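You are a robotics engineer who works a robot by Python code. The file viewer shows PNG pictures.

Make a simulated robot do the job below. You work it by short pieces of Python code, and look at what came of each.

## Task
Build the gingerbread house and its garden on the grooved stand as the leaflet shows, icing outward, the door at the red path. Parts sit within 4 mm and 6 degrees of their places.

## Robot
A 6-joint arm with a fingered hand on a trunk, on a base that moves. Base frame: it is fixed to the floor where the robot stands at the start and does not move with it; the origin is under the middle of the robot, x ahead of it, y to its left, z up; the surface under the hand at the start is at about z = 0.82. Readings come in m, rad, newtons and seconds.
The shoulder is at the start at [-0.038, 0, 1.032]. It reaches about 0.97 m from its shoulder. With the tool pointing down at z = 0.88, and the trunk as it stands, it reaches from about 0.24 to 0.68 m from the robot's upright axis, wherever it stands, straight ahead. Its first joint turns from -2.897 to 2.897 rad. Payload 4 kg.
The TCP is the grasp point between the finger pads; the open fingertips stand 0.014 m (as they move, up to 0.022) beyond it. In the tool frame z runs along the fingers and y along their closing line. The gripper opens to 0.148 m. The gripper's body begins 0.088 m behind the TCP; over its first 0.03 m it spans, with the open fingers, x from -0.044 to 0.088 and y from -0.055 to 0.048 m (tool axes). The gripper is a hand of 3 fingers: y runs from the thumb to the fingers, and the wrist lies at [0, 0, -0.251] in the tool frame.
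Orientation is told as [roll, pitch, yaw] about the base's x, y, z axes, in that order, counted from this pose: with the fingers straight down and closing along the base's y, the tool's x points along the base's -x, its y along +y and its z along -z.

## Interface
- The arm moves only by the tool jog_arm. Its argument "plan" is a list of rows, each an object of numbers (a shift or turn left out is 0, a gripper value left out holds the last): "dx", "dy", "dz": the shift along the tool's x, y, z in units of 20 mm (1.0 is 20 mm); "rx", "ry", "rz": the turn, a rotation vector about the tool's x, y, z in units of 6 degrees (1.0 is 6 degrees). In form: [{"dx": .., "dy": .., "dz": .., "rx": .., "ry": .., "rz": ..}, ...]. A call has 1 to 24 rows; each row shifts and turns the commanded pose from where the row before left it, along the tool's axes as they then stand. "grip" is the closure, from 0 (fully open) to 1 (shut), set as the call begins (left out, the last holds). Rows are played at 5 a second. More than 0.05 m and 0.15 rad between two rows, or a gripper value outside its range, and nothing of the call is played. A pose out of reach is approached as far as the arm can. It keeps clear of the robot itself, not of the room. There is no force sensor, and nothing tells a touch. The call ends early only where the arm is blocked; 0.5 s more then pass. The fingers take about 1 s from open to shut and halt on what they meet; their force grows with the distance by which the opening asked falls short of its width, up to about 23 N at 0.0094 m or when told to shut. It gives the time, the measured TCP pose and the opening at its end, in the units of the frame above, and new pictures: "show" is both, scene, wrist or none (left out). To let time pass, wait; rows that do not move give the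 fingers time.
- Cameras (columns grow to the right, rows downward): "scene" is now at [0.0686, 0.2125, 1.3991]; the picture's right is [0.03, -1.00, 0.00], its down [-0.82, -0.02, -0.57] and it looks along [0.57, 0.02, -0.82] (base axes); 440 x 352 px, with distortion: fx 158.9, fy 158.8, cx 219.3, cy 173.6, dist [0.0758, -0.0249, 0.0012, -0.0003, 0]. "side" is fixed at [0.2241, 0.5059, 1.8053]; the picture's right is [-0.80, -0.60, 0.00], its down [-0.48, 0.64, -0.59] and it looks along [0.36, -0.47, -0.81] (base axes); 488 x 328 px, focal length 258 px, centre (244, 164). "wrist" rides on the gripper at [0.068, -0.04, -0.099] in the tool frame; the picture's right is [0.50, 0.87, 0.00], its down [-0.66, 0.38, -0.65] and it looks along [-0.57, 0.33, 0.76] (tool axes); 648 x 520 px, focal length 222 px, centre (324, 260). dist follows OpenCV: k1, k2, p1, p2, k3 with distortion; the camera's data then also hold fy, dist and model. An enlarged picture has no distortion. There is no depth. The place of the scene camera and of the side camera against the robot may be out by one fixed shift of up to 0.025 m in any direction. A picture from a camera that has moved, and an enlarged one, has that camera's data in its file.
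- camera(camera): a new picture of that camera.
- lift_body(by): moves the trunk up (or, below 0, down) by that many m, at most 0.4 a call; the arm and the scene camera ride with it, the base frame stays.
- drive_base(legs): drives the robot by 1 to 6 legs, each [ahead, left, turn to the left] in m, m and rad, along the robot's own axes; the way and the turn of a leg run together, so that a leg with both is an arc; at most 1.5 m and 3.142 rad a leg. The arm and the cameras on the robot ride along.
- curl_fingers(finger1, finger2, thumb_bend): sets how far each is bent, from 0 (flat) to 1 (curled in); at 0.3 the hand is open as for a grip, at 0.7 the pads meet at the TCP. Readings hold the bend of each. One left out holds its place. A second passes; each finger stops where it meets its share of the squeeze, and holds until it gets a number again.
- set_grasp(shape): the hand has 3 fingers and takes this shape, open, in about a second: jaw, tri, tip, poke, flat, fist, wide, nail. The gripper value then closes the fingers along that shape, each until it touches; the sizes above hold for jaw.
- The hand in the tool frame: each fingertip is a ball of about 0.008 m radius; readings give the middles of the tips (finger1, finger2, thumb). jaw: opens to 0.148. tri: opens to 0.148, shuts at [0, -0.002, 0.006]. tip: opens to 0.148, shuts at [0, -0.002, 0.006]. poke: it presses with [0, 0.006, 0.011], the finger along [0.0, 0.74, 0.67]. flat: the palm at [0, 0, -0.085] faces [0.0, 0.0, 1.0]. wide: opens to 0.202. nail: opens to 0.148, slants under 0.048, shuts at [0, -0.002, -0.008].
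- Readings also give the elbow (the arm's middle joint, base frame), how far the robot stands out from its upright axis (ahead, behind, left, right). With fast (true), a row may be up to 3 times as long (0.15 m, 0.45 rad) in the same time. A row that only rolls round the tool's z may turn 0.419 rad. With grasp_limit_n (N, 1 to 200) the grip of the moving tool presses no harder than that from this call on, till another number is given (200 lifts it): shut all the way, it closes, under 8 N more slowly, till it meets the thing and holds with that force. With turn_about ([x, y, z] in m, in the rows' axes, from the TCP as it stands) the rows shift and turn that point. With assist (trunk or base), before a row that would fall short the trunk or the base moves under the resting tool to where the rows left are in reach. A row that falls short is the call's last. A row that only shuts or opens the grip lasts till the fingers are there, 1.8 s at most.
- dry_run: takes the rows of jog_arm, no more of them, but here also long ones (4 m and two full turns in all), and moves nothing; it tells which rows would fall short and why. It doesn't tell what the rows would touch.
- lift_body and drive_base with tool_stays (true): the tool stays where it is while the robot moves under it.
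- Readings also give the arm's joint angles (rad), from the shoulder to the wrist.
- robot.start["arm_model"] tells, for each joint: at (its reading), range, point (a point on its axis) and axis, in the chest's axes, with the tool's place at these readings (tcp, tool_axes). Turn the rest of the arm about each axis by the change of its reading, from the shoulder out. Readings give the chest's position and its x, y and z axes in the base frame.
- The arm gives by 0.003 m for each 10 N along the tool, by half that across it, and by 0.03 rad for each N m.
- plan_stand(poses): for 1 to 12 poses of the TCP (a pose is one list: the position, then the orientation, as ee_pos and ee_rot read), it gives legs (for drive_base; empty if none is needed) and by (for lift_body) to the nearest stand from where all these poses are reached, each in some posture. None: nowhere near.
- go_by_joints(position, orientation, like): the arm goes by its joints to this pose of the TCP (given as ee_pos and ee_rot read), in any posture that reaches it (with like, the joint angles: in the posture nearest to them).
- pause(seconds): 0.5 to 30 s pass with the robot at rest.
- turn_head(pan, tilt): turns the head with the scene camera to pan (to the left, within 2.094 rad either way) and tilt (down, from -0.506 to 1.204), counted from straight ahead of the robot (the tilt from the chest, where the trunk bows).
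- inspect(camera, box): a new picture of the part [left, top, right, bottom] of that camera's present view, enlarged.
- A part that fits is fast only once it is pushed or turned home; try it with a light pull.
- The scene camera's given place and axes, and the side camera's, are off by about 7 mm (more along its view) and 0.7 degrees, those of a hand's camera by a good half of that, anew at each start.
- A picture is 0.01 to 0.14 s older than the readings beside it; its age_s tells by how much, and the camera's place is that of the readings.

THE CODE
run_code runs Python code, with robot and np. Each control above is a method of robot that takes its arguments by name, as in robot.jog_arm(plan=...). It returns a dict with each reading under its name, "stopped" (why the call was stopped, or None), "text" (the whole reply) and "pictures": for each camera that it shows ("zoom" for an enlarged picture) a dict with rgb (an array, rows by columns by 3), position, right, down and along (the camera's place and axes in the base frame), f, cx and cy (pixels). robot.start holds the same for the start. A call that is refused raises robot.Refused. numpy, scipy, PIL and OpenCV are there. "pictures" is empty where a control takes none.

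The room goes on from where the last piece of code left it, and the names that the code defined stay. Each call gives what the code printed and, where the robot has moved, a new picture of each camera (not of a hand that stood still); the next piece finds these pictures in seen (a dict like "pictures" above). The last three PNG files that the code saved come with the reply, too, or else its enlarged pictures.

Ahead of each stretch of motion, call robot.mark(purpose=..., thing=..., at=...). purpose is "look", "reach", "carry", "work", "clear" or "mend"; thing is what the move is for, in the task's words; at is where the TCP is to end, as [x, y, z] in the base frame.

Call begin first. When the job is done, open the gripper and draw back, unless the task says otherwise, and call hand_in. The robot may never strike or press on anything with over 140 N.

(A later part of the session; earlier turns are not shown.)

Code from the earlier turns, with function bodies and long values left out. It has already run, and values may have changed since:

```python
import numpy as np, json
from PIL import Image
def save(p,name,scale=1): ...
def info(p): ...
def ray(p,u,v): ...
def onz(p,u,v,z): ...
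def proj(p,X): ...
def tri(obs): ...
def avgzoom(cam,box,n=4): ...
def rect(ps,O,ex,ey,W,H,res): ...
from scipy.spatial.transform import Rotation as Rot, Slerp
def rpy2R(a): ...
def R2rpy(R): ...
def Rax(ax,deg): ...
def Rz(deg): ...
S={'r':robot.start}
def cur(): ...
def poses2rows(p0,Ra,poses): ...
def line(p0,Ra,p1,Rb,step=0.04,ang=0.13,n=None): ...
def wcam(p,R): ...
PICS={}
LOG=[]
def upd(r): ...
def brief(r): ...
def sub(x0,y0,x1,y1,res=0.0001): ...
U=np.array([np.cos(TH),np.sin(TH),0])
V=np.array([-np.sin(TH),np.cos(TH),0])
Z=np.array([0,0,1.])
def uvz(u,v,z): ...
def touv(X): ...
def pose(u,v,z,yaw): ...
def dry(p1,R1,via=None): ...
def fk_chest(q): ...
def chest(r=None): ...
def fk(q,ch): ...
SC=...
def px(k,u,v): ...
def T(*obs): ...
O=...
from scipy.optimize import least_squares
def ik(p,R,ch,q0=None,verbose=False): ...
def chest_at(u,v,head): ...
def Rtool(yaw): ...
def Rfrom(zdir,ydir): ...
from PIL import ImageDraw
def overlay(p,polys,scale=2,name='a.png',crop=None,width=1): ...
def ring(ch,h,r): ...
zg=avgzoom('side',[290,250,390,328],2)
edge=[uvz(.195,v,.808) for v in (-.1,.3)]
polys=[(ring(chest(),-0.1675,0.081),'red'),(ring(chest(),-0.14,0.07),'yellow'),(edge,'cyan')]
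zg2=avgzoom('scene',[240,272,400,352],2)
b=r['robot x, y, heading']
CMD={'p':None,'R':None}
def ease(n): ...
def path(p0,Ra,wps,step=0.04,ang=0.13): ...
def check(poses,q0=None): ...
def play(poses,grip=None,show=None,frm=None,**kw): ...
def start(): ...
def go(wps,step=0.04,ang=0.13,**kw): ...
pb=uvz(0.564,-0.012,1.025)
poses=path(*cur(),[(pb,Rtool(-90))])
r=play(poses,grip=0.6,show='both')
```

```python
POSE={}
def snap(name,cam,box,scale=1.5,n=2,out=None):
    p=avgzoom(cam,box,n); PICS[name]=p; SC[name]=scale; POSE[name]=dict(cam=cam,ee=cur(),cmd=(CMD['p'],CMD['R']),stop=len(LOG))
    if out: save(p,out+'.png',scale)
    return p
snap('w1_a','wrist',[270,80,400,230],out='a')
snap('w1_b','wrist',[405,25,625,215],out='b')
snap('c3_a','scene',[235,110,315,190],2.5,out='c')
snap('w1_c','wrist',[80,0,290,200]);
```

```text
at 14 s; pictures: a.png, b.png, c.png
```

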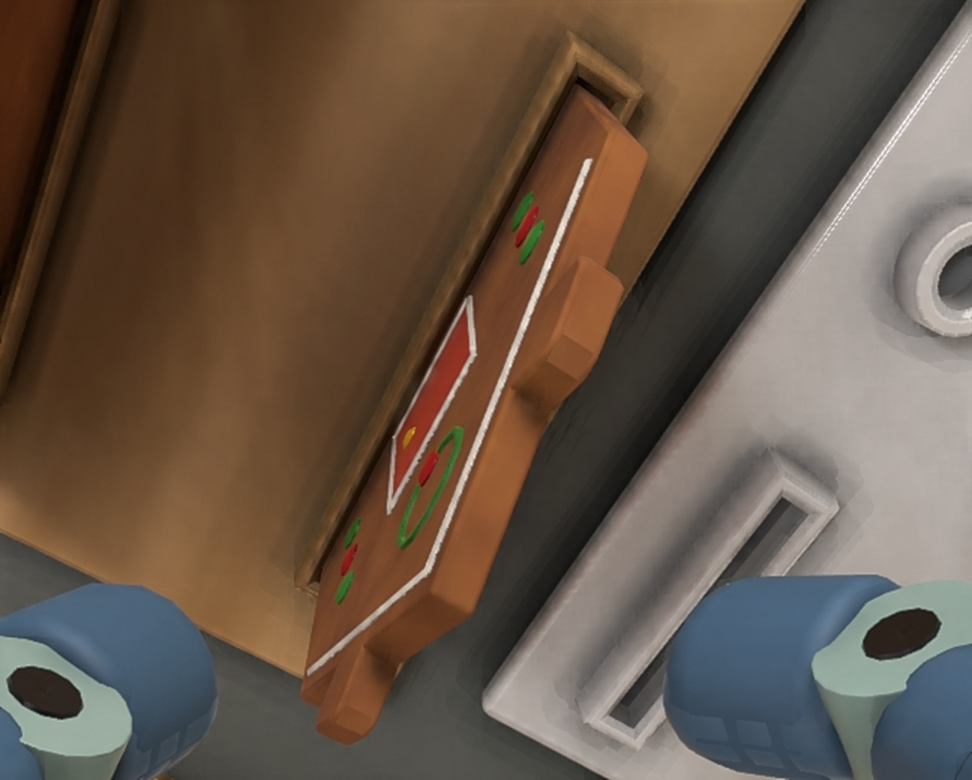

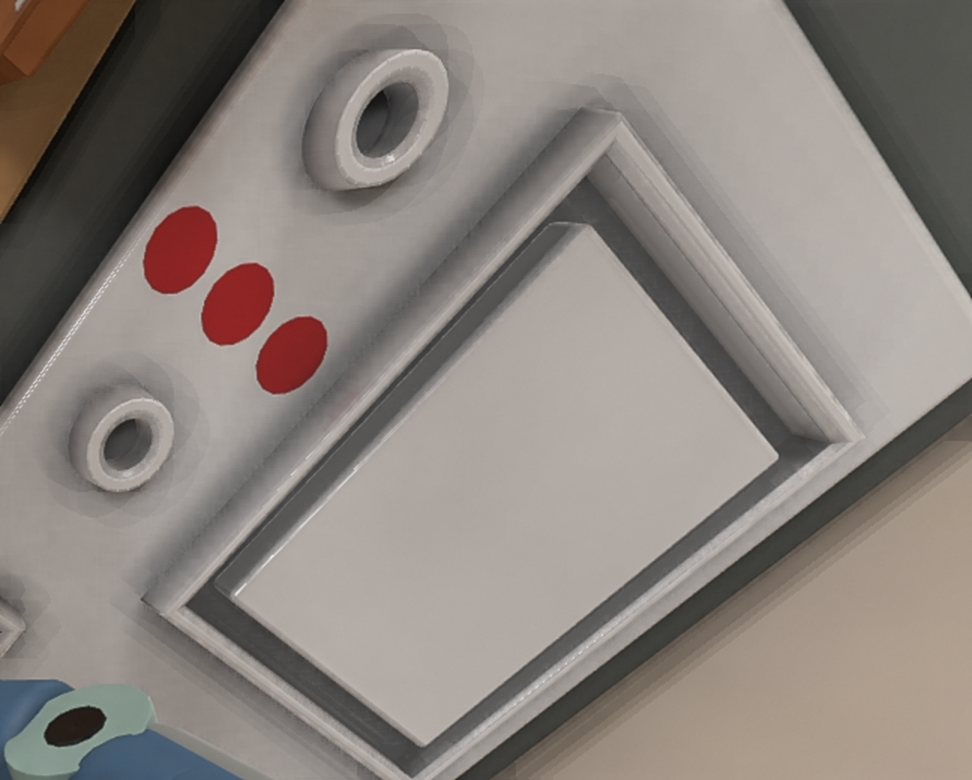

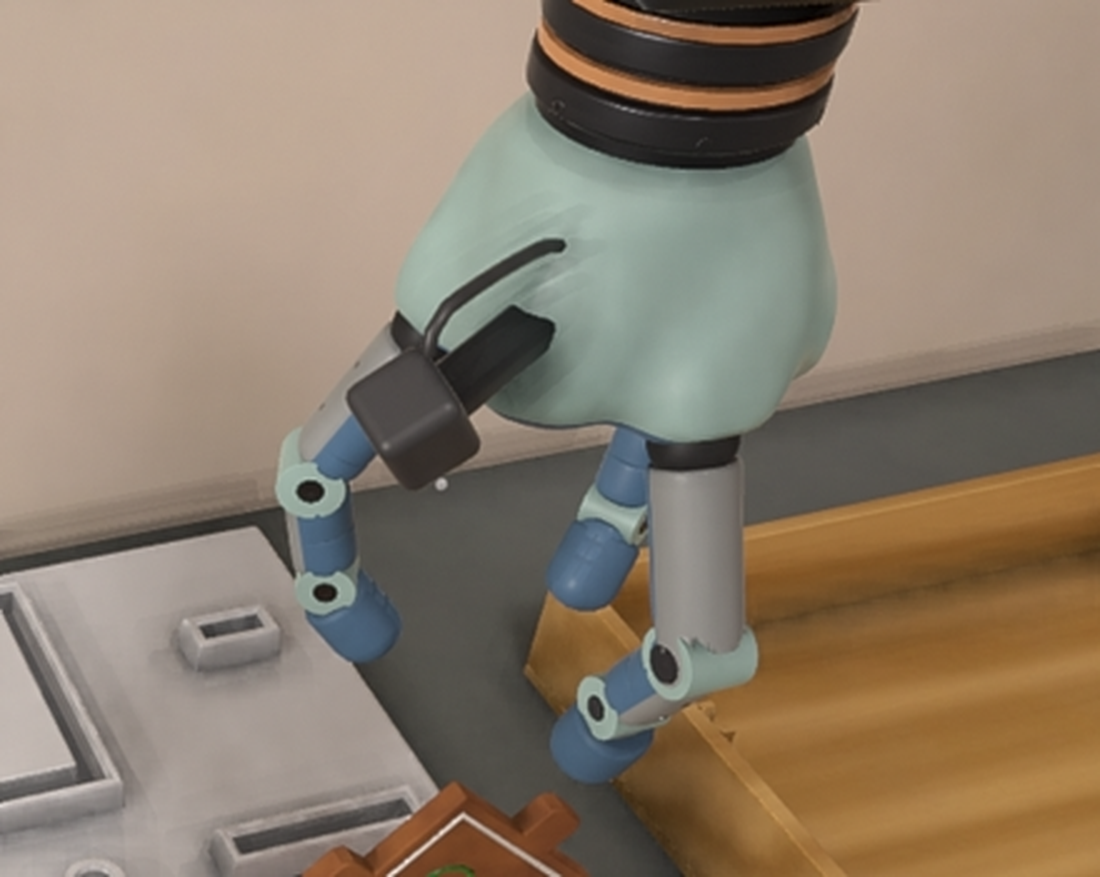

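```python
from scipy import ndimage as ndi
def blob(k,u,v,kind,rad=30):
    p=PICS[k]; x,y=px(k,u,v); im=p['rgb'].astype(float); r=int(rad/SC[k])+1
    x0,y0=max(int(x)-r,0),max(int(y)-r,0); w=im[y0:int(y)+r+1,x0:int(x)+r+1]+1
    Rr,G,B=w[...,0],w[...,1],w[...,2]
    f={'red':np.log(Rr/G),'green':np.log(G/Rr),'yellow':np.log(G/B)+np.log(G),'white':np.log(B)}[kind]
    f=ndi.gaussian_filter(f,0.5); c=f[int(round(y))-y0,int(round(x))-x0]; bg=np.median(np.r_[f[0],f[-1],f[:,0],f[:,-1]])
    lab,n=ndi.label(f>(c+bg)/2); m=ndi.binary_fill_holes(lab==lab[int(round(y))-y0,int(round(x))-x0])
    yy,xx=np.nonzero(m); cx,cy=xx.mean()+x0,yy.mean()+y0
    U_,V_=(cx+.5)*SC[k]-.5,(cy+.5)*SC[k]-.5
    if np.hypot(U_-u,V_-v)>5: print('blob far',k,u,v,kind,round(U_),round(V_)); return u,v
    return U_,V_
# metadata of the earlier pictures
for k in PICS:
    if k not in POSE:
        if k.startswith('w0'): POSE[k]=dict(cam='wrist',stop=0)
        elif k.startswith('s_') or k=='z4': POSE[k]=dict(cam='side',stop=-1)
        else: POSE[k]=dict(cam='scene',stop={'z5':0,'c1':-2,'c2':-3}[k[:2]])
OBS={}
def add(name,*obs,kind=None,rad=30):
    for k,u,v in obs:
        if kind: u,v=blob(k,u,v,kind,rad)
        OBS.setdefault(name,{})[k]=(u,v)
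add('d_icing_apex',('w0_b',524,716),('c1_a',724,302),('s_a',387,154),('z5',707,334),('w1_a',429,569),('c2_a',919,359))
add('d_knob',('w0_b',408,463),('c1_a',772,453),('s_a',406,254),('z5',711,489),('w1_a',409,437),('c2_a',894,549),kind='yellow',rad=14)
add('d_redL',('w0_b',555,496),('c1_a',663,496),('s_a',356,372),('z5',595,508),('w1_a',527,224),('c2_a',758,574),kind='red')
add('d_redR',('w0_b',322,463),('c1_a',835,412),('s_a',434,173),('z5',783,463),('w1_a',349,559),('c2_a',980,515),kind='red')
add('d_gLU',('w0_b',571,535),('c1_a',656,471),('w1_a',532,242),('c2_a',764,544),kind='green')
add('d_gLL',('w0_b',540,459),('c1_a',668,522),('w1_a',523,212),('c2_a',752,606),kind='green')
add('d_gRU',('w0_b',333,502),('c1_a',830,387),('w1_a',345,588),('c2_a',989,484),kind='green')
add('d_gRL',('w0_b',312,425),('c1_a',838,438),('w1_a',352,534),('c2_a',971,546),kind='green')
add('d_TL',('w0_b',510,534),('w1_a',474,353),('c2_a',828,521),('c1_a',705,441))
add('d_TR',('w0_b',403,520),('w1_a',390,510),('c2_a',931,494),('c1_a',785,405))
add('d_BL',('w0_b',470,424),('w1_a',469,299),('c2_a',809,611),('c1_a',722,516))
add('d_BR',('w0_b',369,409),('w1_a',394,439),('c2_a',908,583),('c1_a',795,480))
add('rR_redR',('w0_b',386,299),('c1_a',1047,460),('s_a',754,114),kind='red')
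add('rR_gR',('w0_b',520,320),('c1_a',968,503),('s_a',724,205),kind='green')
add('rR_gL',('w0_b',776,361),('c1_a',798,596),('s_a',662,393),('c2_a',972,764),kind='green')
for k in ['caneR_top','caneL_top','chim_top_BL','chim_top_FL','chim_top_BR','chim_top_FR','wallL_top_FL','wallL_top_FR','win_icing_apex','win_yellow','treeslot']: add(k,*O[k])
add('win_icing_apex',('c2_a',349,499)); add('win_yellow',('c2_a',352,614)); add('treeslot',('c2_a',686,180),('c3_a',231,627))
add('red1',('z4',565,416),('z5',341,395),('w1_b',292,355),('c2_a',408,439),kind='red',rad=55)
add('red2',('z4',605,431),('w1_b',238,304),kind='red',rad=55)
add('red3',('z4',646,445),('w1_b',180,250),('s_a',60,555),kind='red',rad=55)
add('sockR',('z4',645,356),('z5',442,402),('c1_a',497,439),('c2_a',536,445),('w1_b',130,443),('s_a',58,415))
add('sockL',('z4',577,494),('w1_b',391,118),('w0_b',690,641))
add('in_FL',('w1_b',586,224),('c2_a',245,384),('z4',459,479),('c1_a',243,443),('z5',206,347))
add('in_FR',('w1_b',233,598),('c2_a',517,325),('z4',554,297),('c1_a',479,347),('z5',438,302))
add('in_BL',('w1_b',778,457),('c2_a',187,211),('z4',278,416),('c1_a',185,314),('z5',167,196))
add('in_BR',('w1_b',424,745),('c2_a',439,162),('z4',379,238),('c1_a',405,231),('z5',389,156))
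CAL={'wrist':np.zeros(6),'scene':np.zeros(9),'side':np.zeros(6)}; STOPD={}
def corrected(p,cam,cal=None,sd=None):
    cal=cal or CAL; c=cal[cam]; M=np.c_[p['right'],p['down'],p['along']]
    uu,_,vv=np.linalg.svd(M); M=uu@vv
    pos=np.array(p['position'])+M@c[:3]; M2=M@Rot.from_rotvec(c[3:6]).as_matrix()
    if cam=='scene': pos=pos+c[6:9]
    if sd is not None: pos=pos+sd[:3]; M2=Rot.from_rotvec(sd[3:]).as_matrix()@M2
    q=dict(p); q.update(position=pos,right=M2[:,0],down=M2[:,1],along=M2[:,2]); return q
def CP(k): return corrected(PICS[k],POSE[k]['cam'],CAL,STOPD.get((POSE[k]['cam'],POSE[k]['stop'])))
PT={}
def bundle(extra=None,verbose=True):
    names=[n for n in OBS if len(OBS[n])>=2]
    stops=sorted({(POSE[k]['cam'],POSE[k]['stop']) for n in names for k in OBS[n] if POSE[k]['cam']!='side'})
    X0=[PT[n] if n in PT else tri([(CP(k),*px(k,*uv)) for k,uv in OBS[n].items()])[0] for n in names]
    x0=np.r_[CAL['wrist'],CAL['scene'],CAL['side'],np.concatenate([STOPD.get(s,np.zeros(6)) for s in stops]),np.ravel(X0)]
    byk={}
    for i,n in enumerate(names):
        for k,uv in OBS[n].items(): byk.setdefault(k,[]).append((i,*px(k,*uv)))
    byk={k:np.array(v) for k,v in byk.items()}
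    def unpack(x):
        cal={'wrist':x[:6],'scene':x[6:15],'side':x[15:21]}; sd={s:x[21+6*i:27+6*i] for i,s in enumerate(stops)}
        return cal,sd,x[21+6*len(stops):].reshape(-1,3)
    def f(x,rep=False):
        cal,sd,X=unpack(x); res=[]
        for k,a in byk.items():
            cam=POSE[k]['cam']; p=corrected(PICS[k],cam,cal,sd.get((cam,POSE[k]['stop'])))
            e=proj(p,X[a[:,0].astype(int)])-a[:,1:]; res.append(e.ravel()/(1.0 if cam=='wrist' else 0.7))
            if rep:
                n=np.linalg.norm(e,axis=1); print(k,'rms',round(float(np.sqrt((n**2).mean())),2),[(names[int(i)],round(float(m),1)) for i,m in zip(a[:,0],n) if m>2.2])
        pri=[cal['wrist']/np.r_[[.003]*3,[.005]*3],cal['scene']/np.r_[[.005]*3,[.009]*3,[.012]*3],cal['side']/np.r_[[.013]*3,[.009]*3]]
        for s in stops: pri.append(sd[s]/(np.r_[[.0007]*3,[.0012]*3] if s[0]=='wrist' else np.r_[[.0015]*3,[.0015]*3]))
        if extra: pri.append(extra(cal,dict(zip(names,X))))
        return np.concatenate(res+pri)
    o=least_squares(f,x0,x_scale=1e-3,loss='soft_l1',f_scale=2.5,max_nfev=40)
    cal,sd,X=unpack(o.x); CAL.update(cal); STOPD.update(sd); PT.update(dict(zip(names,X)))
    if verbose: f(o.x,True)
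    cov=np.linalg.inv(o.jac.T@o.jac); sg=np.sqrt(np.diag(cov))
    print('wrist',(CAL['wrist']*1000).round(1),'+-',(sg[:6]*1000).round(1)); print('scene',(CAL['scene']*1000).round(1),'side',(CAL['side']*1000).round(1))
    return dict(zip(names,sg[21+6*len(stops):].reshape(-1,3)))
sg=bundle()
for n in PT: print('%-16s'%n,touv(PT[n]),(sg[n]*1000).round(1))
```

```text
w0_b rms 0.63 []
c1_a rms 0.43 []
s_a rms 0.61 []
z5 rms 0.57 []
w1_a rms 0.52 []
c2_a rms 0.36 []
w0_a rms 0.41 []
c1_b rms 0.59 []
s_b rms 0.65 []
w0_c rms 0.63 []
c1_c rms 0.56 []
s_c rms 0.35 []
z4 rms 1.49 [('win_icing_apex', 4.7)]
c3_a rms 0.03 []
w1_b rms 0.77 []
wrist [-1.8 -1.3 -0.3 -0.7 -0.8  0.8] +- [1.5 2.6 2.5 2.2 2.8 3. ]
scene [ -0.3   0.5  -4.4 -12.8  -0.    2.2   1.4   1.4  10.6] side [-1.2  3.1 -1.2  4.9  4.8 -0.2]
d_icing_apex     [ 0.56   -0.0121  0.945 ] [1.3 1.7 3.3]
d_knob           [ 0.5598 -0.0211  0.8592] [1.3 1.7 3.6]
d_redL           [0.5599 0.0256 0.8639] [1.4 2.  3.6]
d_redR           [ 0.5603 -0.0503  0.864 ] [1.3 1.6 3.6]
d_gLU            [0.5598 0.0258 0.8791] [1.4 2.  3.6]
d_gLL            [0.5597 0.0258 0.8491] [1.5 2.  3.7]
d_gRU            [ 0.5602 -0.0501  0.8791] [1.3 1.6 3.5]
d_gRL            [ 0.5602 -0.0501  0.8491] [1.3 1.6 3.7]
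d_TL             [0.56   0.0051 0.8819] [1.4 1.8 3.5]
d_TR             [ 0.5601 -0.0291  0.8821] [1.3 1.7 3.5]
d_BL             [0.5599 0.0049 0.8385] [1.4 1.9 3.7]
d_BR             [ 0.5598 -0.0292  0.8387] [1.3 1.7 3.7]
rR_redR          [ 0.4609 -0.084   0.9039] [1.4 1.4 3.5]
rR_gR            [ 0.4603 -0.05    0.9041] [1.5 1.5 3.5]
rR_gL            [0.46   0.0183 0.9036] [1.7 1.8 3.5]
caneR_top        [ 0.2747 -0.0814  0.8898] [2.3 1.6 3.5]
caneL_top        [ 0.2743 -0.0313  0.89  ] [2.4 1.8 3.5]
chim_top_BL      [0.2854 0.0523 0.8726] [2.5 2.1 3.6]
chim_top_FL      [0.2623 0.0516 0.873 ] [2.6 2.1 3.6]
chim_top_BR      [0.2859 0.0064 0.873 ] [2.4 1.9 3.6]
chim_top_FR      [0.2624 0.006  0.8737] [2.5 1.9 3.6]
wallL_top_FL     [0.3638 0.2293 0.8903] [2.6 2.9 3.6]
wallL_top_FR     [0.3652 0.1323 0.8901] [2.3 2.4 3.5]
win_icing_apex   [0.5611 0.1531 0.9431] [2.  2.6 3.5]
win_yellow       [0.5579 0.1542 0.898 ] [2.  2.6 3.7]
treeslot         [ 0.7684 -0.0441  0.8365] [1.8 2.  3.8]
red1             [0.6799 0.0995 0.8247] [1.7 2.5 3.9]
red2             [0.6581 0.0999 0.824 ] [1.7 2.5 4. ]
red3             [0.6359 0.1002 0.8244] [1.6 2.5 3.9]
sockR            [0.6517 0.0622 0.839 ] [1.6 2.3 3.8]
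sockL            [0.6533 0.1381 0.8381] [1.7 2.7 3.8]
in_FL            [0.7109 0.1494 0.8384] [1.9 2.8 3.8]
in_FR            [0.7096 0.048  0.8385] [1.9 2.3 3.9]
in_BL            [0.81   0.1483 0.8371] [2.2 3.  3.8]
in_BR            [0.8087 0.0461 0.8369] [2.3 2.5 3.9]
at 14 s; pictures: none, as the robot has not moved
```

```python
def onplane(k,u,v,P,n):
    o,d=ray(CP(k),*px(k,u,v)); n=np.array(n,float); return o+d*((np.array(P)-o)@n)/(d@n)
def onu(k,u,v,u0): return touv(onplane(k,u,v,U*u0,U))
def onZ(k,u,v,z0): return touv(onplane(k,u,v,Z*z0,Z))
def ortho(ks,O,ex,ey,W,H,res,name=None,grid=0.01):
    im=rect([CP(k) for k in ks],np.array(O),np.array(ex),np.array(ey),W,H,res); im=Image.fromarray(im)
    if grid:
        d=ImageDraw.Draw(im)
        for i in range(int(W/grid+1e-6)+1): x=i*grid/res; d.line([(x,0),(x,8)],fill='cyan'); d.text((x+2,8),'%d'%round(i*grid*1000),fill='cyan')
        for j in range(int(H/grid+1e-6)+1): y=j*grid/res; d.line([(0,y),(8,y)],fill='cyan'); d.text((9,y),'%d'%round(j*grid*1000),fill='cyan')
        for i in range(int(W/grid+1e-6)+1):
            for j in range(int(H/grid+1e-6)+1): x,y=i*grid/res,j*grid/res; d.point([(x,y),(x+1,y),(x,y+1),(x+1,y+1)],fill='cyan')
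    if name: im.save(name+'.png')
    return im
# 1 px = 0.125 mm
ortho(['w0_b'],uvz(0.5605,-0.0122+0.07,0.96),-V,-Z,0.14,0.15,0.000125,'a')
ortho(['c1_a','w0_b'],uvz(0.4610,-0.016+0.09,0.93),-V,-Z,0.18,0.12,0.000125,'b')
ortho(['w1_b'],uvz(0.84,0.098+0.08,0.838),-V,-U,0.16,0.21,0.00016,'c')
```

```text
at 14 s; pictures: a.png, b.png, c.png
```

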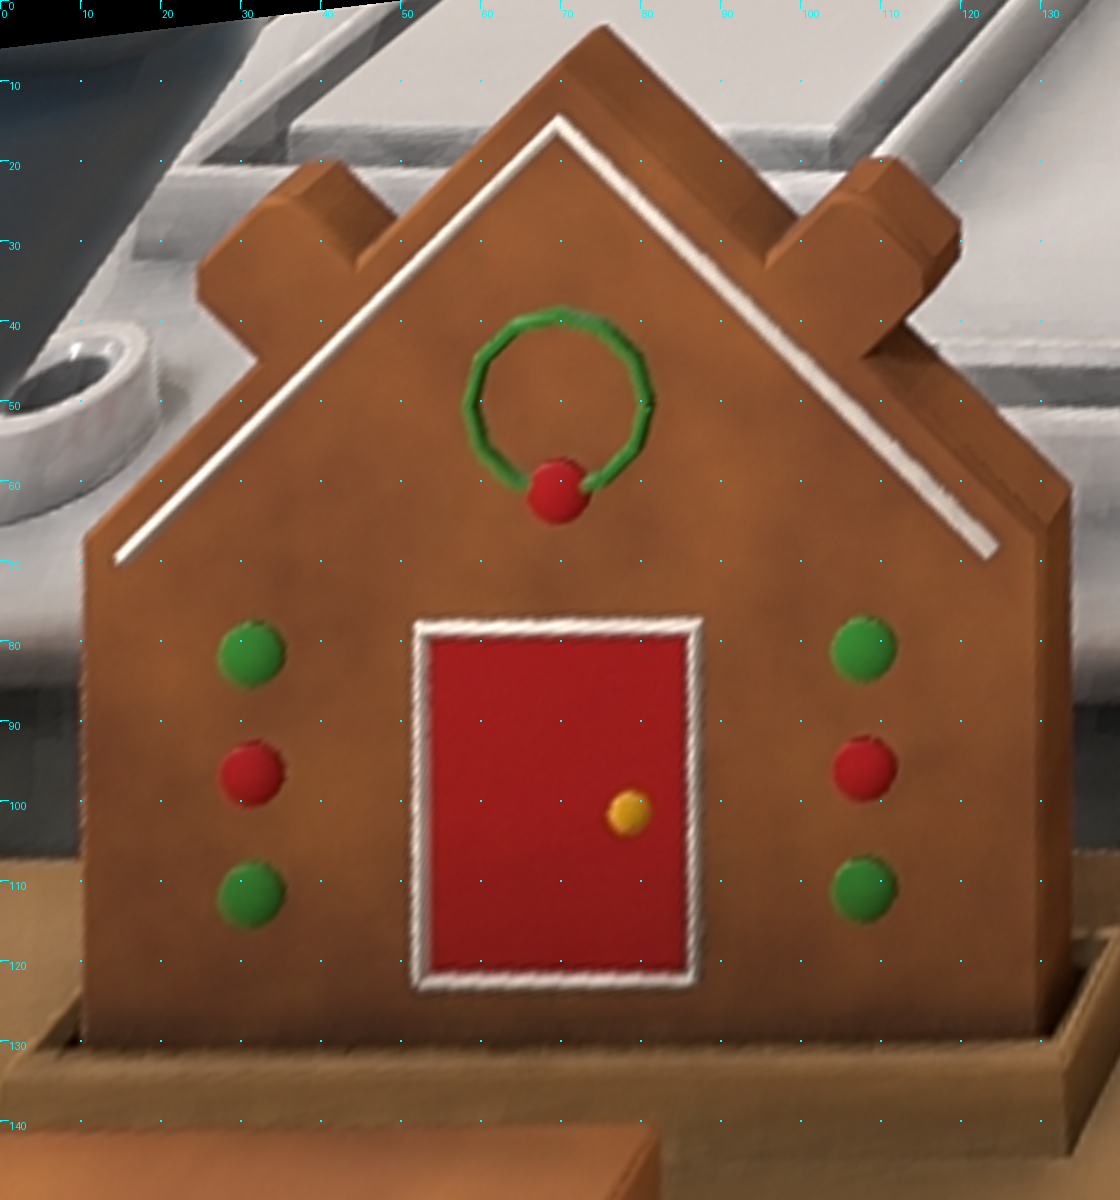

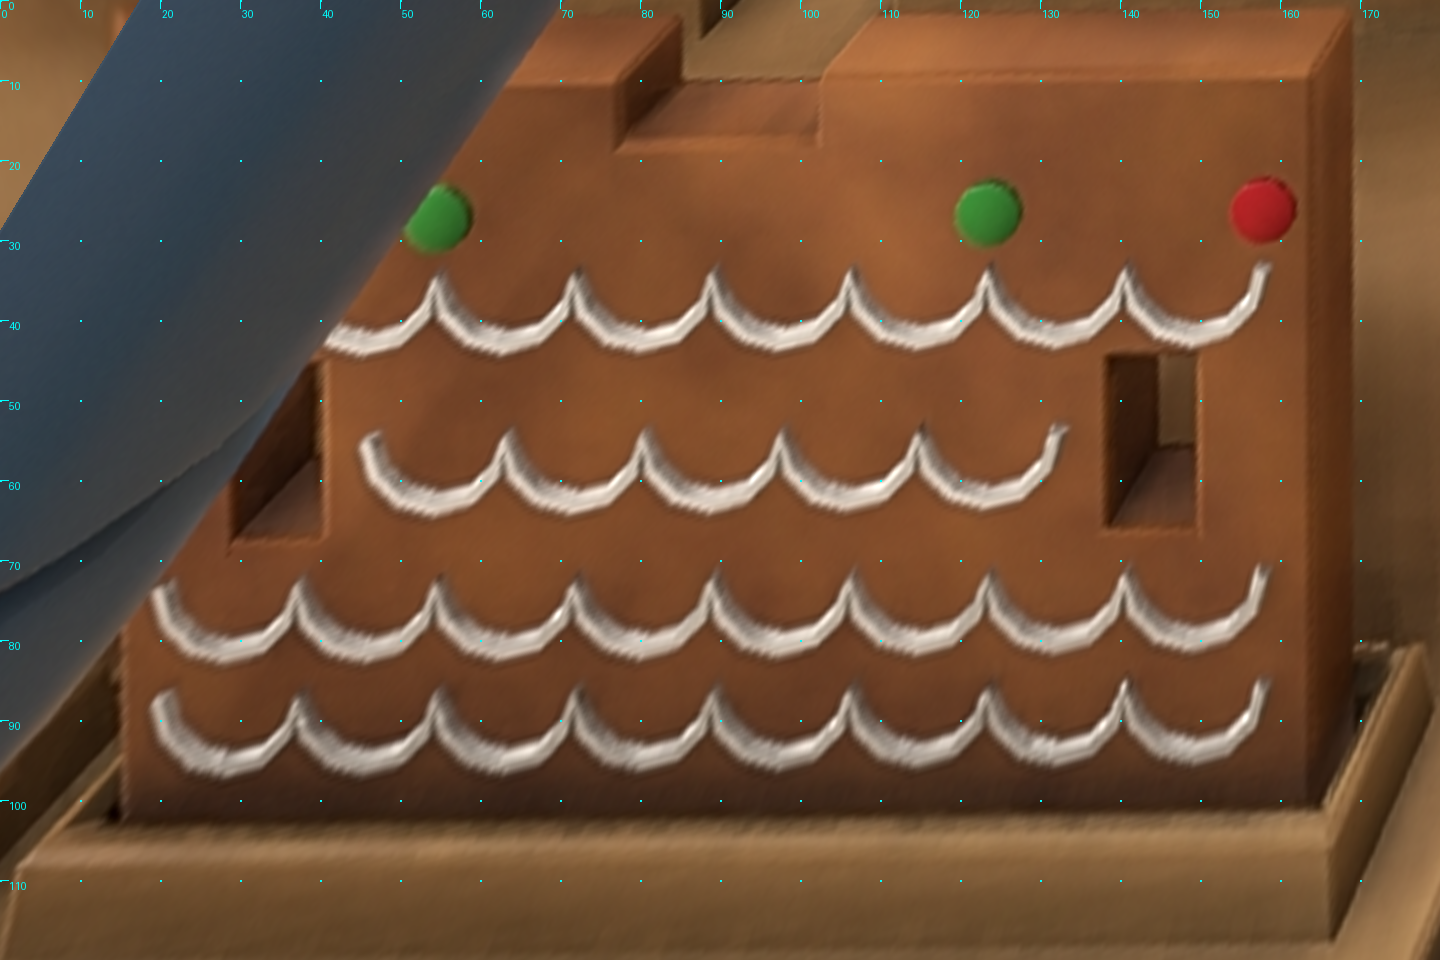

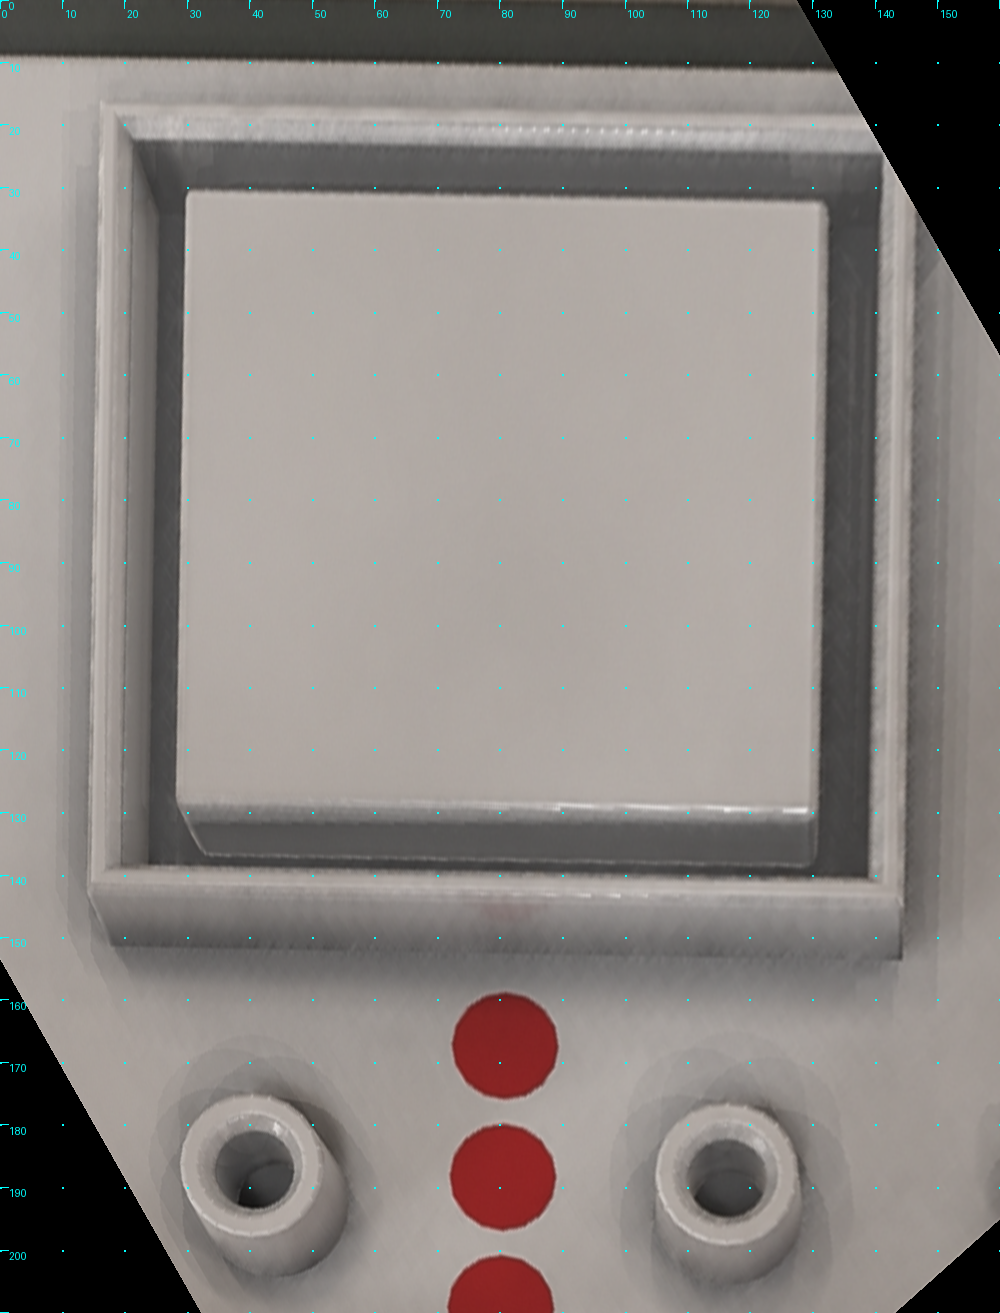

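```python
def toolcam(k):
    p=CP(k); e,R=POSE[k]['ee']; sd=STOPD.get(('wrist',POSE[k]['stop']))
    p=corrected(PICS[k],'wrist'); q=dict(p)
    q.update(position=R.T@(p['position']-e),right=R.T@p['right'],down=R.T@p['down'],along=R.T@p['along']); return q
def sphere(p,c,r):
    d=np.array(c)-p['position']; D=np.linalg.norm(d); d/=D; a=np.cross(d,[0,0.3,1]); a/=np.linalg.norm(a); b=np.cross(d,a); t=np.linspace(0,2*np.pi,50)
    rr=r*np.sqrt(1-(r/D)**2); return np.array(c)-d*r*r/D+rr*(np.outer(np.cos(t),a)+np.outer(np.sin(t),b))
snap('w1_f','wrist',[190,150,460,370])
q=toolcam('w1_f'); print(q['position'],q['right'],q['down'],q['along'])
rr=0.0376
tips=[[rr*.866,rr*.5,.006],[-rr*.866,rr*.5,.006],[0,-rr,.006]]
overlay(q,[(sphere(q,t,0.008),'red') for t in S['r']['fingertips']]+[(sphere(q,t,0.008),'yellow') for t in tips],2,'a.png');
```

```text
[ 0.0665 -0.0409 -0.0969] [ 0.497   0.8677 -0.001 ] [-0.6571  0.3756 -0.6536] [-0.5667  0.3255  0.7569]
at 14 s; pictures: a.png
```

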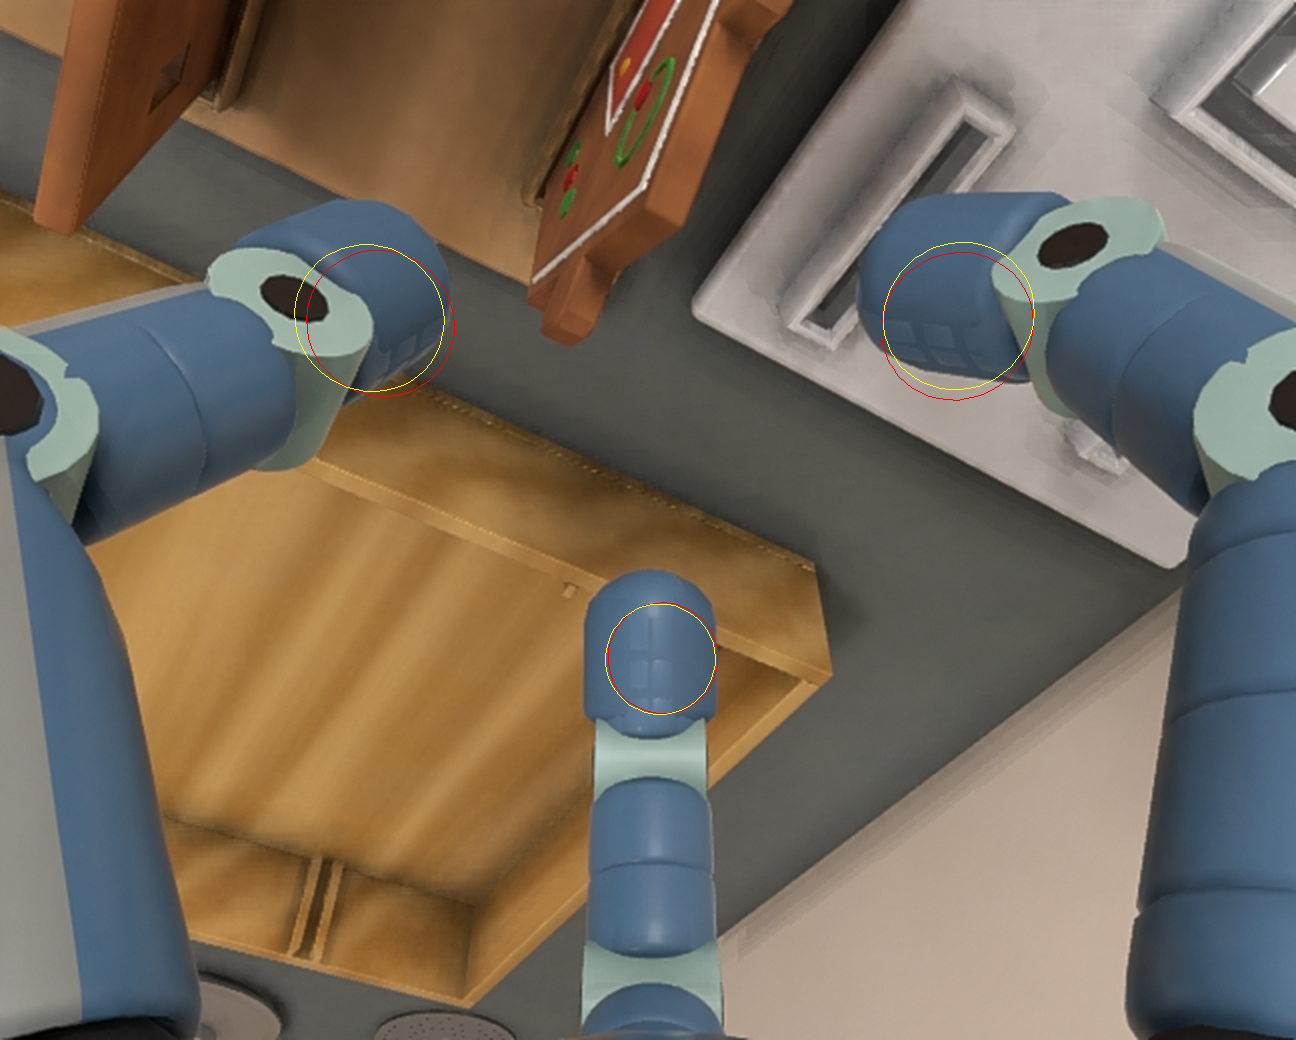

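```python
e,R=cur(); p=PICS['w1_f']; print(R.T@(p['position']-e))
robot.mark(purpose='reach',thing='door gable',at=uvz(0.568,-0.0122,0.916).tolist())
Rg=Rtool(-90+0.3)
r=go([(uvz(0.568,-0.0122,0.975),Rg,0.03),(uvz(0.568,-0.0122,0.916),Rg,0.02)],show='wrist')
e,R=cur(); p=r['pictures']['wrist']; print(R.T@(p['position']-e))
snap('w2_a','wrist',[240,60,420,330],out='a')
snap('w2_b','wrist',[420,100,648,300],out='b')
snap('c4_a','scene',[225,140,305,215],2.5,out='c');
```

```text
[ 0.0664 -0.0387 -0.0975]
t 15.1 uvz [ 0.5703 -0.0129  0.9151] err mm [ 2.3 -0.7 -0.9] deg [-0.06  0.17  0.08] w 0.0596 q [0.188, -0.024, 0.0, 1.85, 0.044, 1.1, -0.213] stopped None
{"joints allow a turn about the tool's z of": [3.142, -2.793]}
[ 0.0679 -0.0409 -0.0991]
at 15 s; pictures: scene, wrist, side, a.png, b.png, c.png
```

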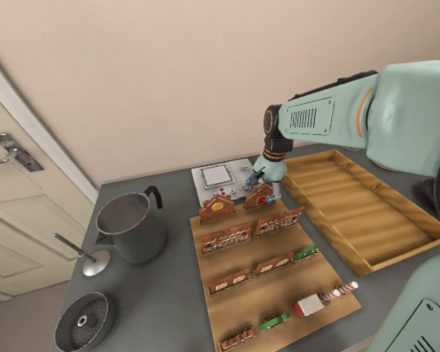

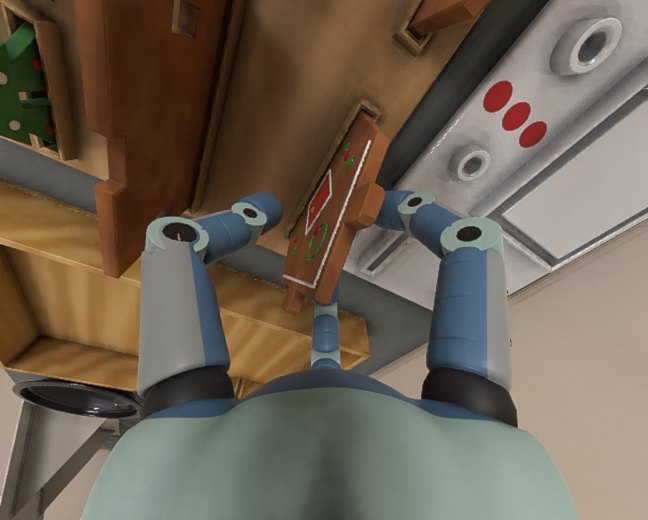

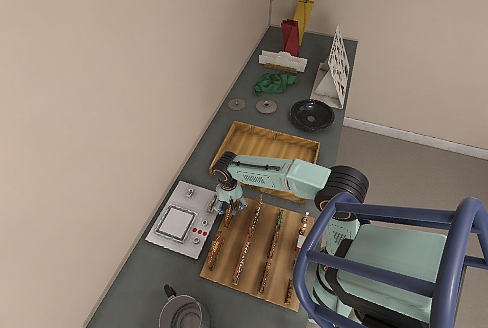

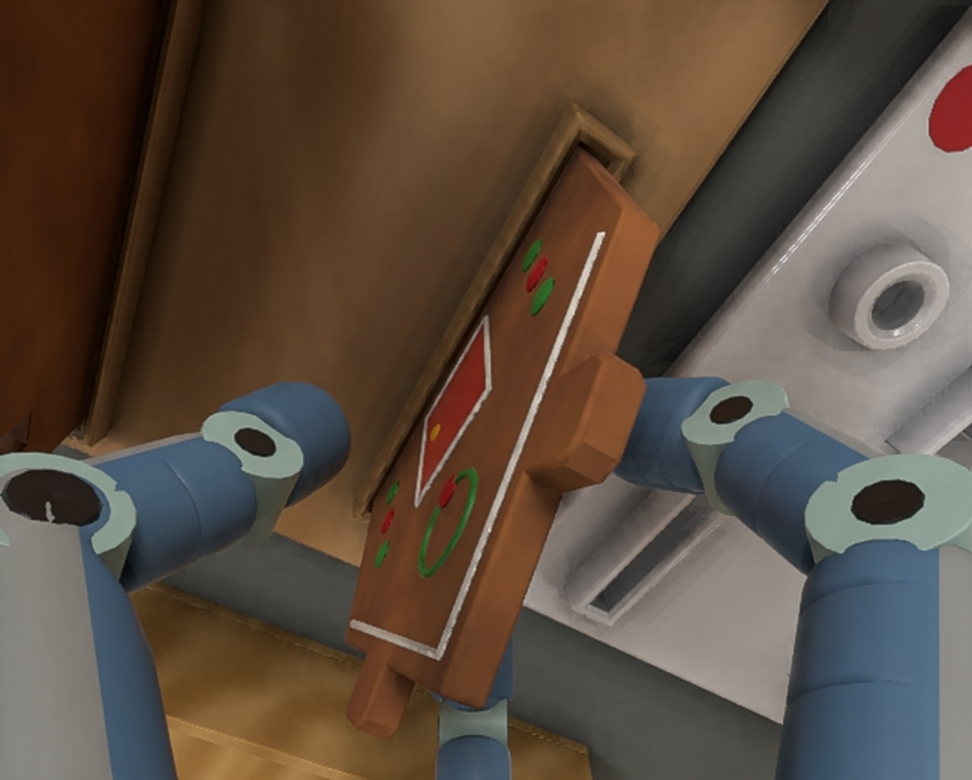

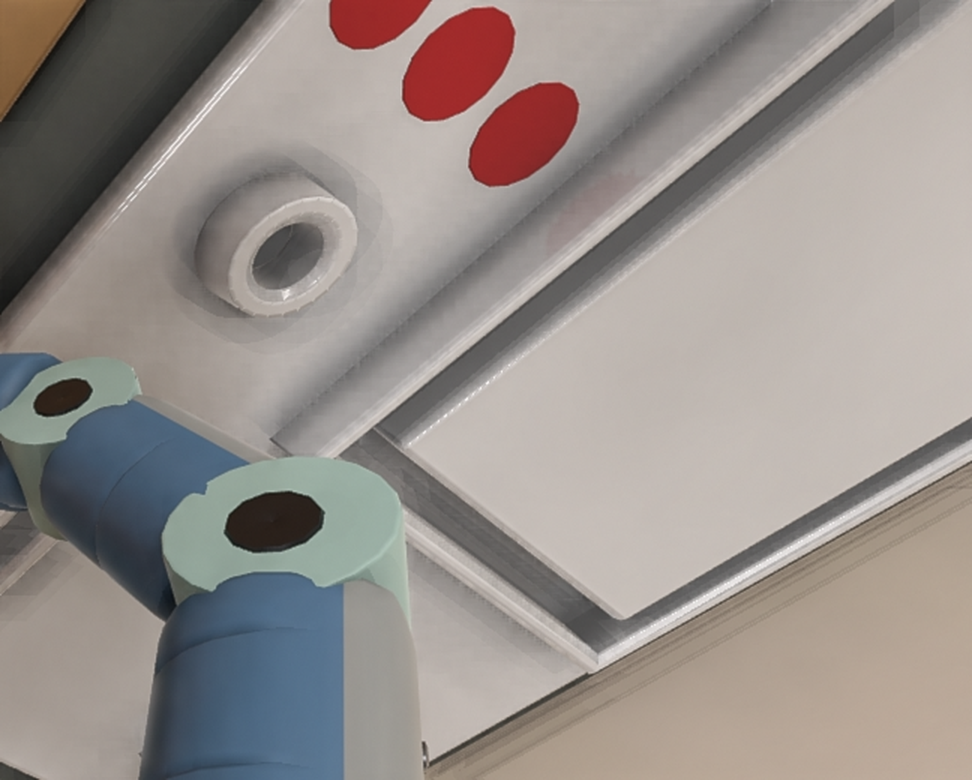

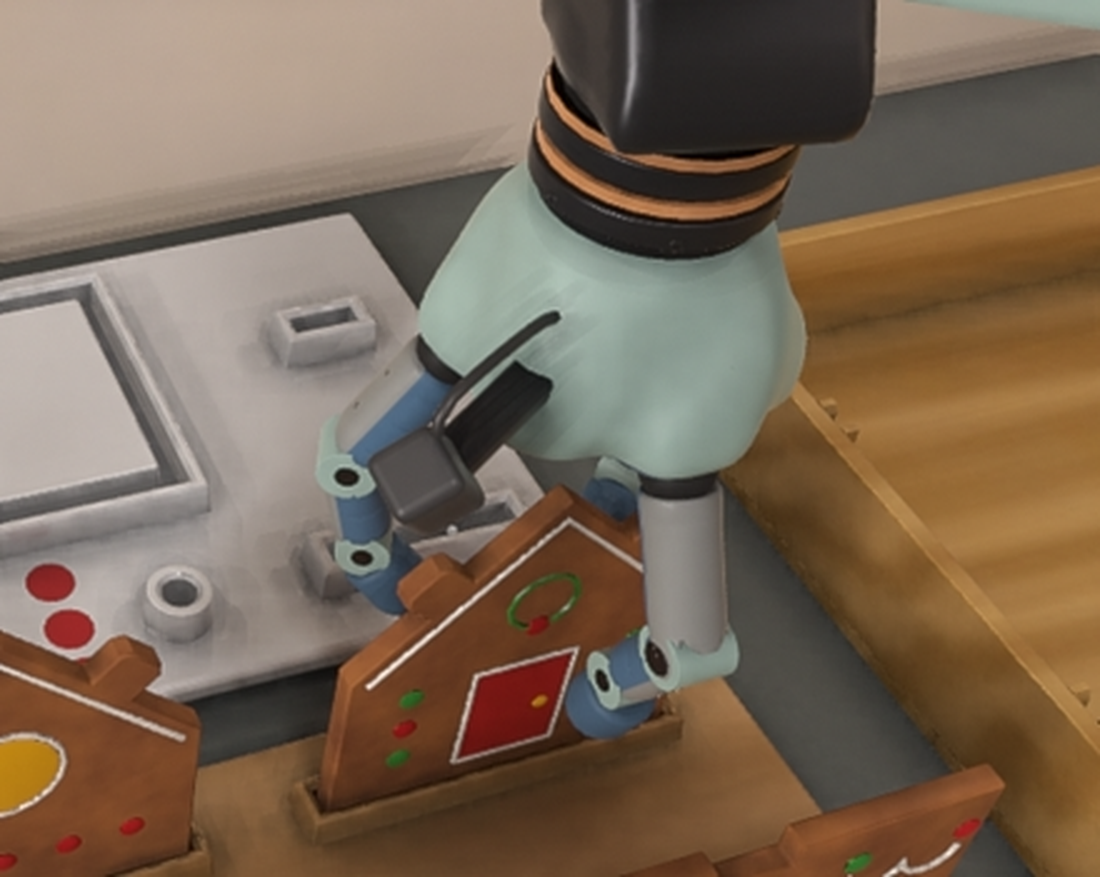

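```python
camT=np.array([0.0684,-0.0395,-0.0987])
a_=np.array([-0.5663,0.3258,0.757]); a_[:2]=np.hypot(*a_[:2])*np.array([-np.sqrt(3)/2,0.5]); a_/=np.linalg.norm(a_); r_=np.array([0.5,np.sqrt(3)/2,0]); camR=np.c_[r_,np.cross(a_,r_),a_]
def fuse(p,ee):
    e,R=ee; M=np.c_[p['right'],p['down'],p['along']]
    Mm=Rot.from_matrix(np.array([M,R@camR])).mean().as_matrix()
    p=dict(p); p.update(position=(p['position']+e+R@camT)/2,right=Mm[:,0],down=Mm[:,1],along=Mm[:,2]); return p
for k in PICS:
    if POSE[k]['cam']=='wrist':
        if 'ee' not in POSE[k]: POSE[k]['ee']=(np.array(robot.start['ee_pos']),rpy2R(robot.start['ee_rot']))
        PICS[k]=fuse(PICS[k],POSE[k]['ee'])
def snap(name,cam,box,scale=1.5,n=2,out=None):
    p=avgzoom(cam,box,n)
    if cam=='wrist': p=fuse(p,cur())
    PICS[name]=p; SC[name]=scale; POSE[name]=dict(cam=cam,ee=cur(),cmd=(CMD['p'],CMD['R']),stop=len(LOG))
    if out: save(p,out+'.png',scale)
    return p
add('d_icing_apex',('w2_a',439,656),('c4_a',569,521))
add('d_knob',('w2_a',435,432),('c4_a',539,701),kind='yellow',rad=14)
add('d_redL',('w2_a',537,274),('c4_a',404,728),kind='red'); add('d_redR',('w2_a',387,521),kind='red')
add('d_gLU',('w2_a',543,296),('c4_a',412,699),kind='green'); add('d_gLL',('w2_a',532,255),('c4_a',398,758),kind='green')
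add('d_gRU',('w2_a',382,554),kind='green'); add('d_gRL',('w2_a',392,493),kind='green')
add('d_TL',('w2_a',489,387)); add('d_TR',('w2_a',418,501)); add('d_BL',('w2_a',486,319)); add('d_BR',('w2_a',425,424))
add('red1',('w2_b',524,134),('c4_a',50,582),kind='red',rad=75); add('red2',('c4_a',69,629),kind='red',rad=45)
add('sockR',('w2_b',293,255),('w2_a',902,303),('c4_a',179,591))
add('in_FR',('w2_b',406,448),('c4_a',158,468)); add('in_BR',('w2_b',623,619),('c4_a',79,299)); add('treeslot',('c4_a',323,318))
def lat_prior(cal,X): return np.array([(cal['wrist'][0]+0.0014)/0.0005])
sg=bundle(lat_prior)
for n in ['d_icing_apex','d_redL','d_redR','d_BL','in_FL','in_FR','in_BL','in_BR','red1','sockR','sockL']: print('%-16s'%n,touv(PT[n]),(sg[n]*1000).round(1))
print({k:(v*1000).round(1) for k,v in STOPD.items() if k[0]=='wrist'})
def camtool():
    c=CAL['wrist']; return camT+camR@c[:3],camR@Rot.from_rotvec(c[3:]).as_matrix()
def toolcam(k):
    t,M=camtool(); q=dict(PICS[k]); q.update(position=t,right=M[:,0],down=M[:,1],along=M[:,2]); return q
def tcp_of(k):
    p=CP(k); t,M=camtool(); R=np.c_[p['right'],p['down'],p['along']]@M.T; return p['position']-R@t,R
e,R=tcp_of('w2_a'); print(touv(e),camtool()[0])
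print('candies in tool',[R.T@(PT[n]-e) for n in ['d_redL','d_redR','d_icing_apex']])
```

```text
w0_b rms 0.68 []
c1_a rms 0.47 []
s_a rms 0.67 []
z5 rms 0.62 []
w1_a rms 0.47 []
c2_a rms 0.34 []
w2_a rms 0.84 []
c4_a rms 0.43 []
w0_a rms 0.45 []
c1_b rms 0.62 []
s_b rms 0.66 []
w0_c rms 0.74 []
c1_c rms 0.62 []
s_c rms 0.35 []
z4 rms 1.52 [('win_icing_apex', 4.7)]
c3_a rms 0.0 []
w1_b rms 0.68 []
w2_b rms 0.58 []
wrist [-1.5 -0.7  0.1 -0.7 -1.8  1.2] +- [0.5 2.4 2.4 2.1 2.1 2.4]
scene [ -0.5   0.6  -5.  -12.7  -0.2   1.8   2.8   1.5  10.7] side [-3.   3.2 -0.6  5.1  5.7 -0.5]
d_icing_apex     [ 0.5606 -0.0114  0.9463] [1.1 1.1 3.1]
d_redL           [0.5604 0.0263 0.8654] [1.2 1.3 3.2]
d_redR           [ 0.5609 -0.0495  0.8655] [1.1 1.  3.2]
d_BL             [0.5606 0.0055 0.84  ] [1.2 1.2 3.3]
in_FL            [0.7109 0.1498 0.8401] [1.4 2.  3.3]
in_FR            [0.7094 0.0489 0.8408] [1.4 1.7 3.3]
in_BL            [0.8097 0.1487 0.8389] [1.5 2.2 3.3]
in_BR            [0.8074 0.047  0.8399] [1.6 1.9 3.4]
red1             [0.6802 0.1    0.8262] [1.3 1.8 3.3]
sockR            [0.6518 0.0629 0.8406] [1.2 1.6 3.3]
sockL            [0.6536 0.1385 0.8397] [1.3 1.9 3.3]
{('wrist', 0): array([ 0.2, -0. , -0.1, -0.1, -0.3,  1.1]), ('wrist', 6): array([ 0.3,  0.3,  0.5,  0.4, -0.8, -0.4]), ('wrist', 7): array([-0.5, -0.3, -0.4, -0.2,  0.7, -0.9])}
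[ 0.5689 -0.0135  0.915 ] [ 0.0681 -0.041  -0.0981]
candies in tool [array([ 0.0399, -0.0081,  0.0495]), array([-0.0359, -0.008 ,  0.0496]), array([ 0.002 , -0.0084, -0.0313])]
at 15 s; pictures: none, as the robot has not moved
```

```python
robot.mark(purpose='reach',thing='door gable',at=CMD['p'].tolist())
r=play([(CMD['p'],CMD['R'])],grip=1.0,grasp_limit_n=14); print(r['fingertips'],r['bend'])
snap('w3_a','wrist',[240,60,420,330],out='a')
snap('c5_a','scene',[225,140,305,215],2.5,out='b');
```

```text
t 17.2 uvz [ 0.5703 -0.0131  0.9155] err mm [ 2.3 -0.9 -0.5] deg [-0.06  0.17  0.08] w 0.0084 q [0.188, -0.026, 0.0, 1.85, 0.044, 1.101, -0.213] stopped None
{"joints allow a turn about the tool's z of": [3.142, -2.793]}
[[0.0122, 0.0075, 0.0055], [-0.007, 0.0048, 0.0067], [0.0005, -0.0158, 0.0065]] [0.67, 0.69, 0.66]
at 17 s; pictures: scene, wrist, side, a.png, b.png
```

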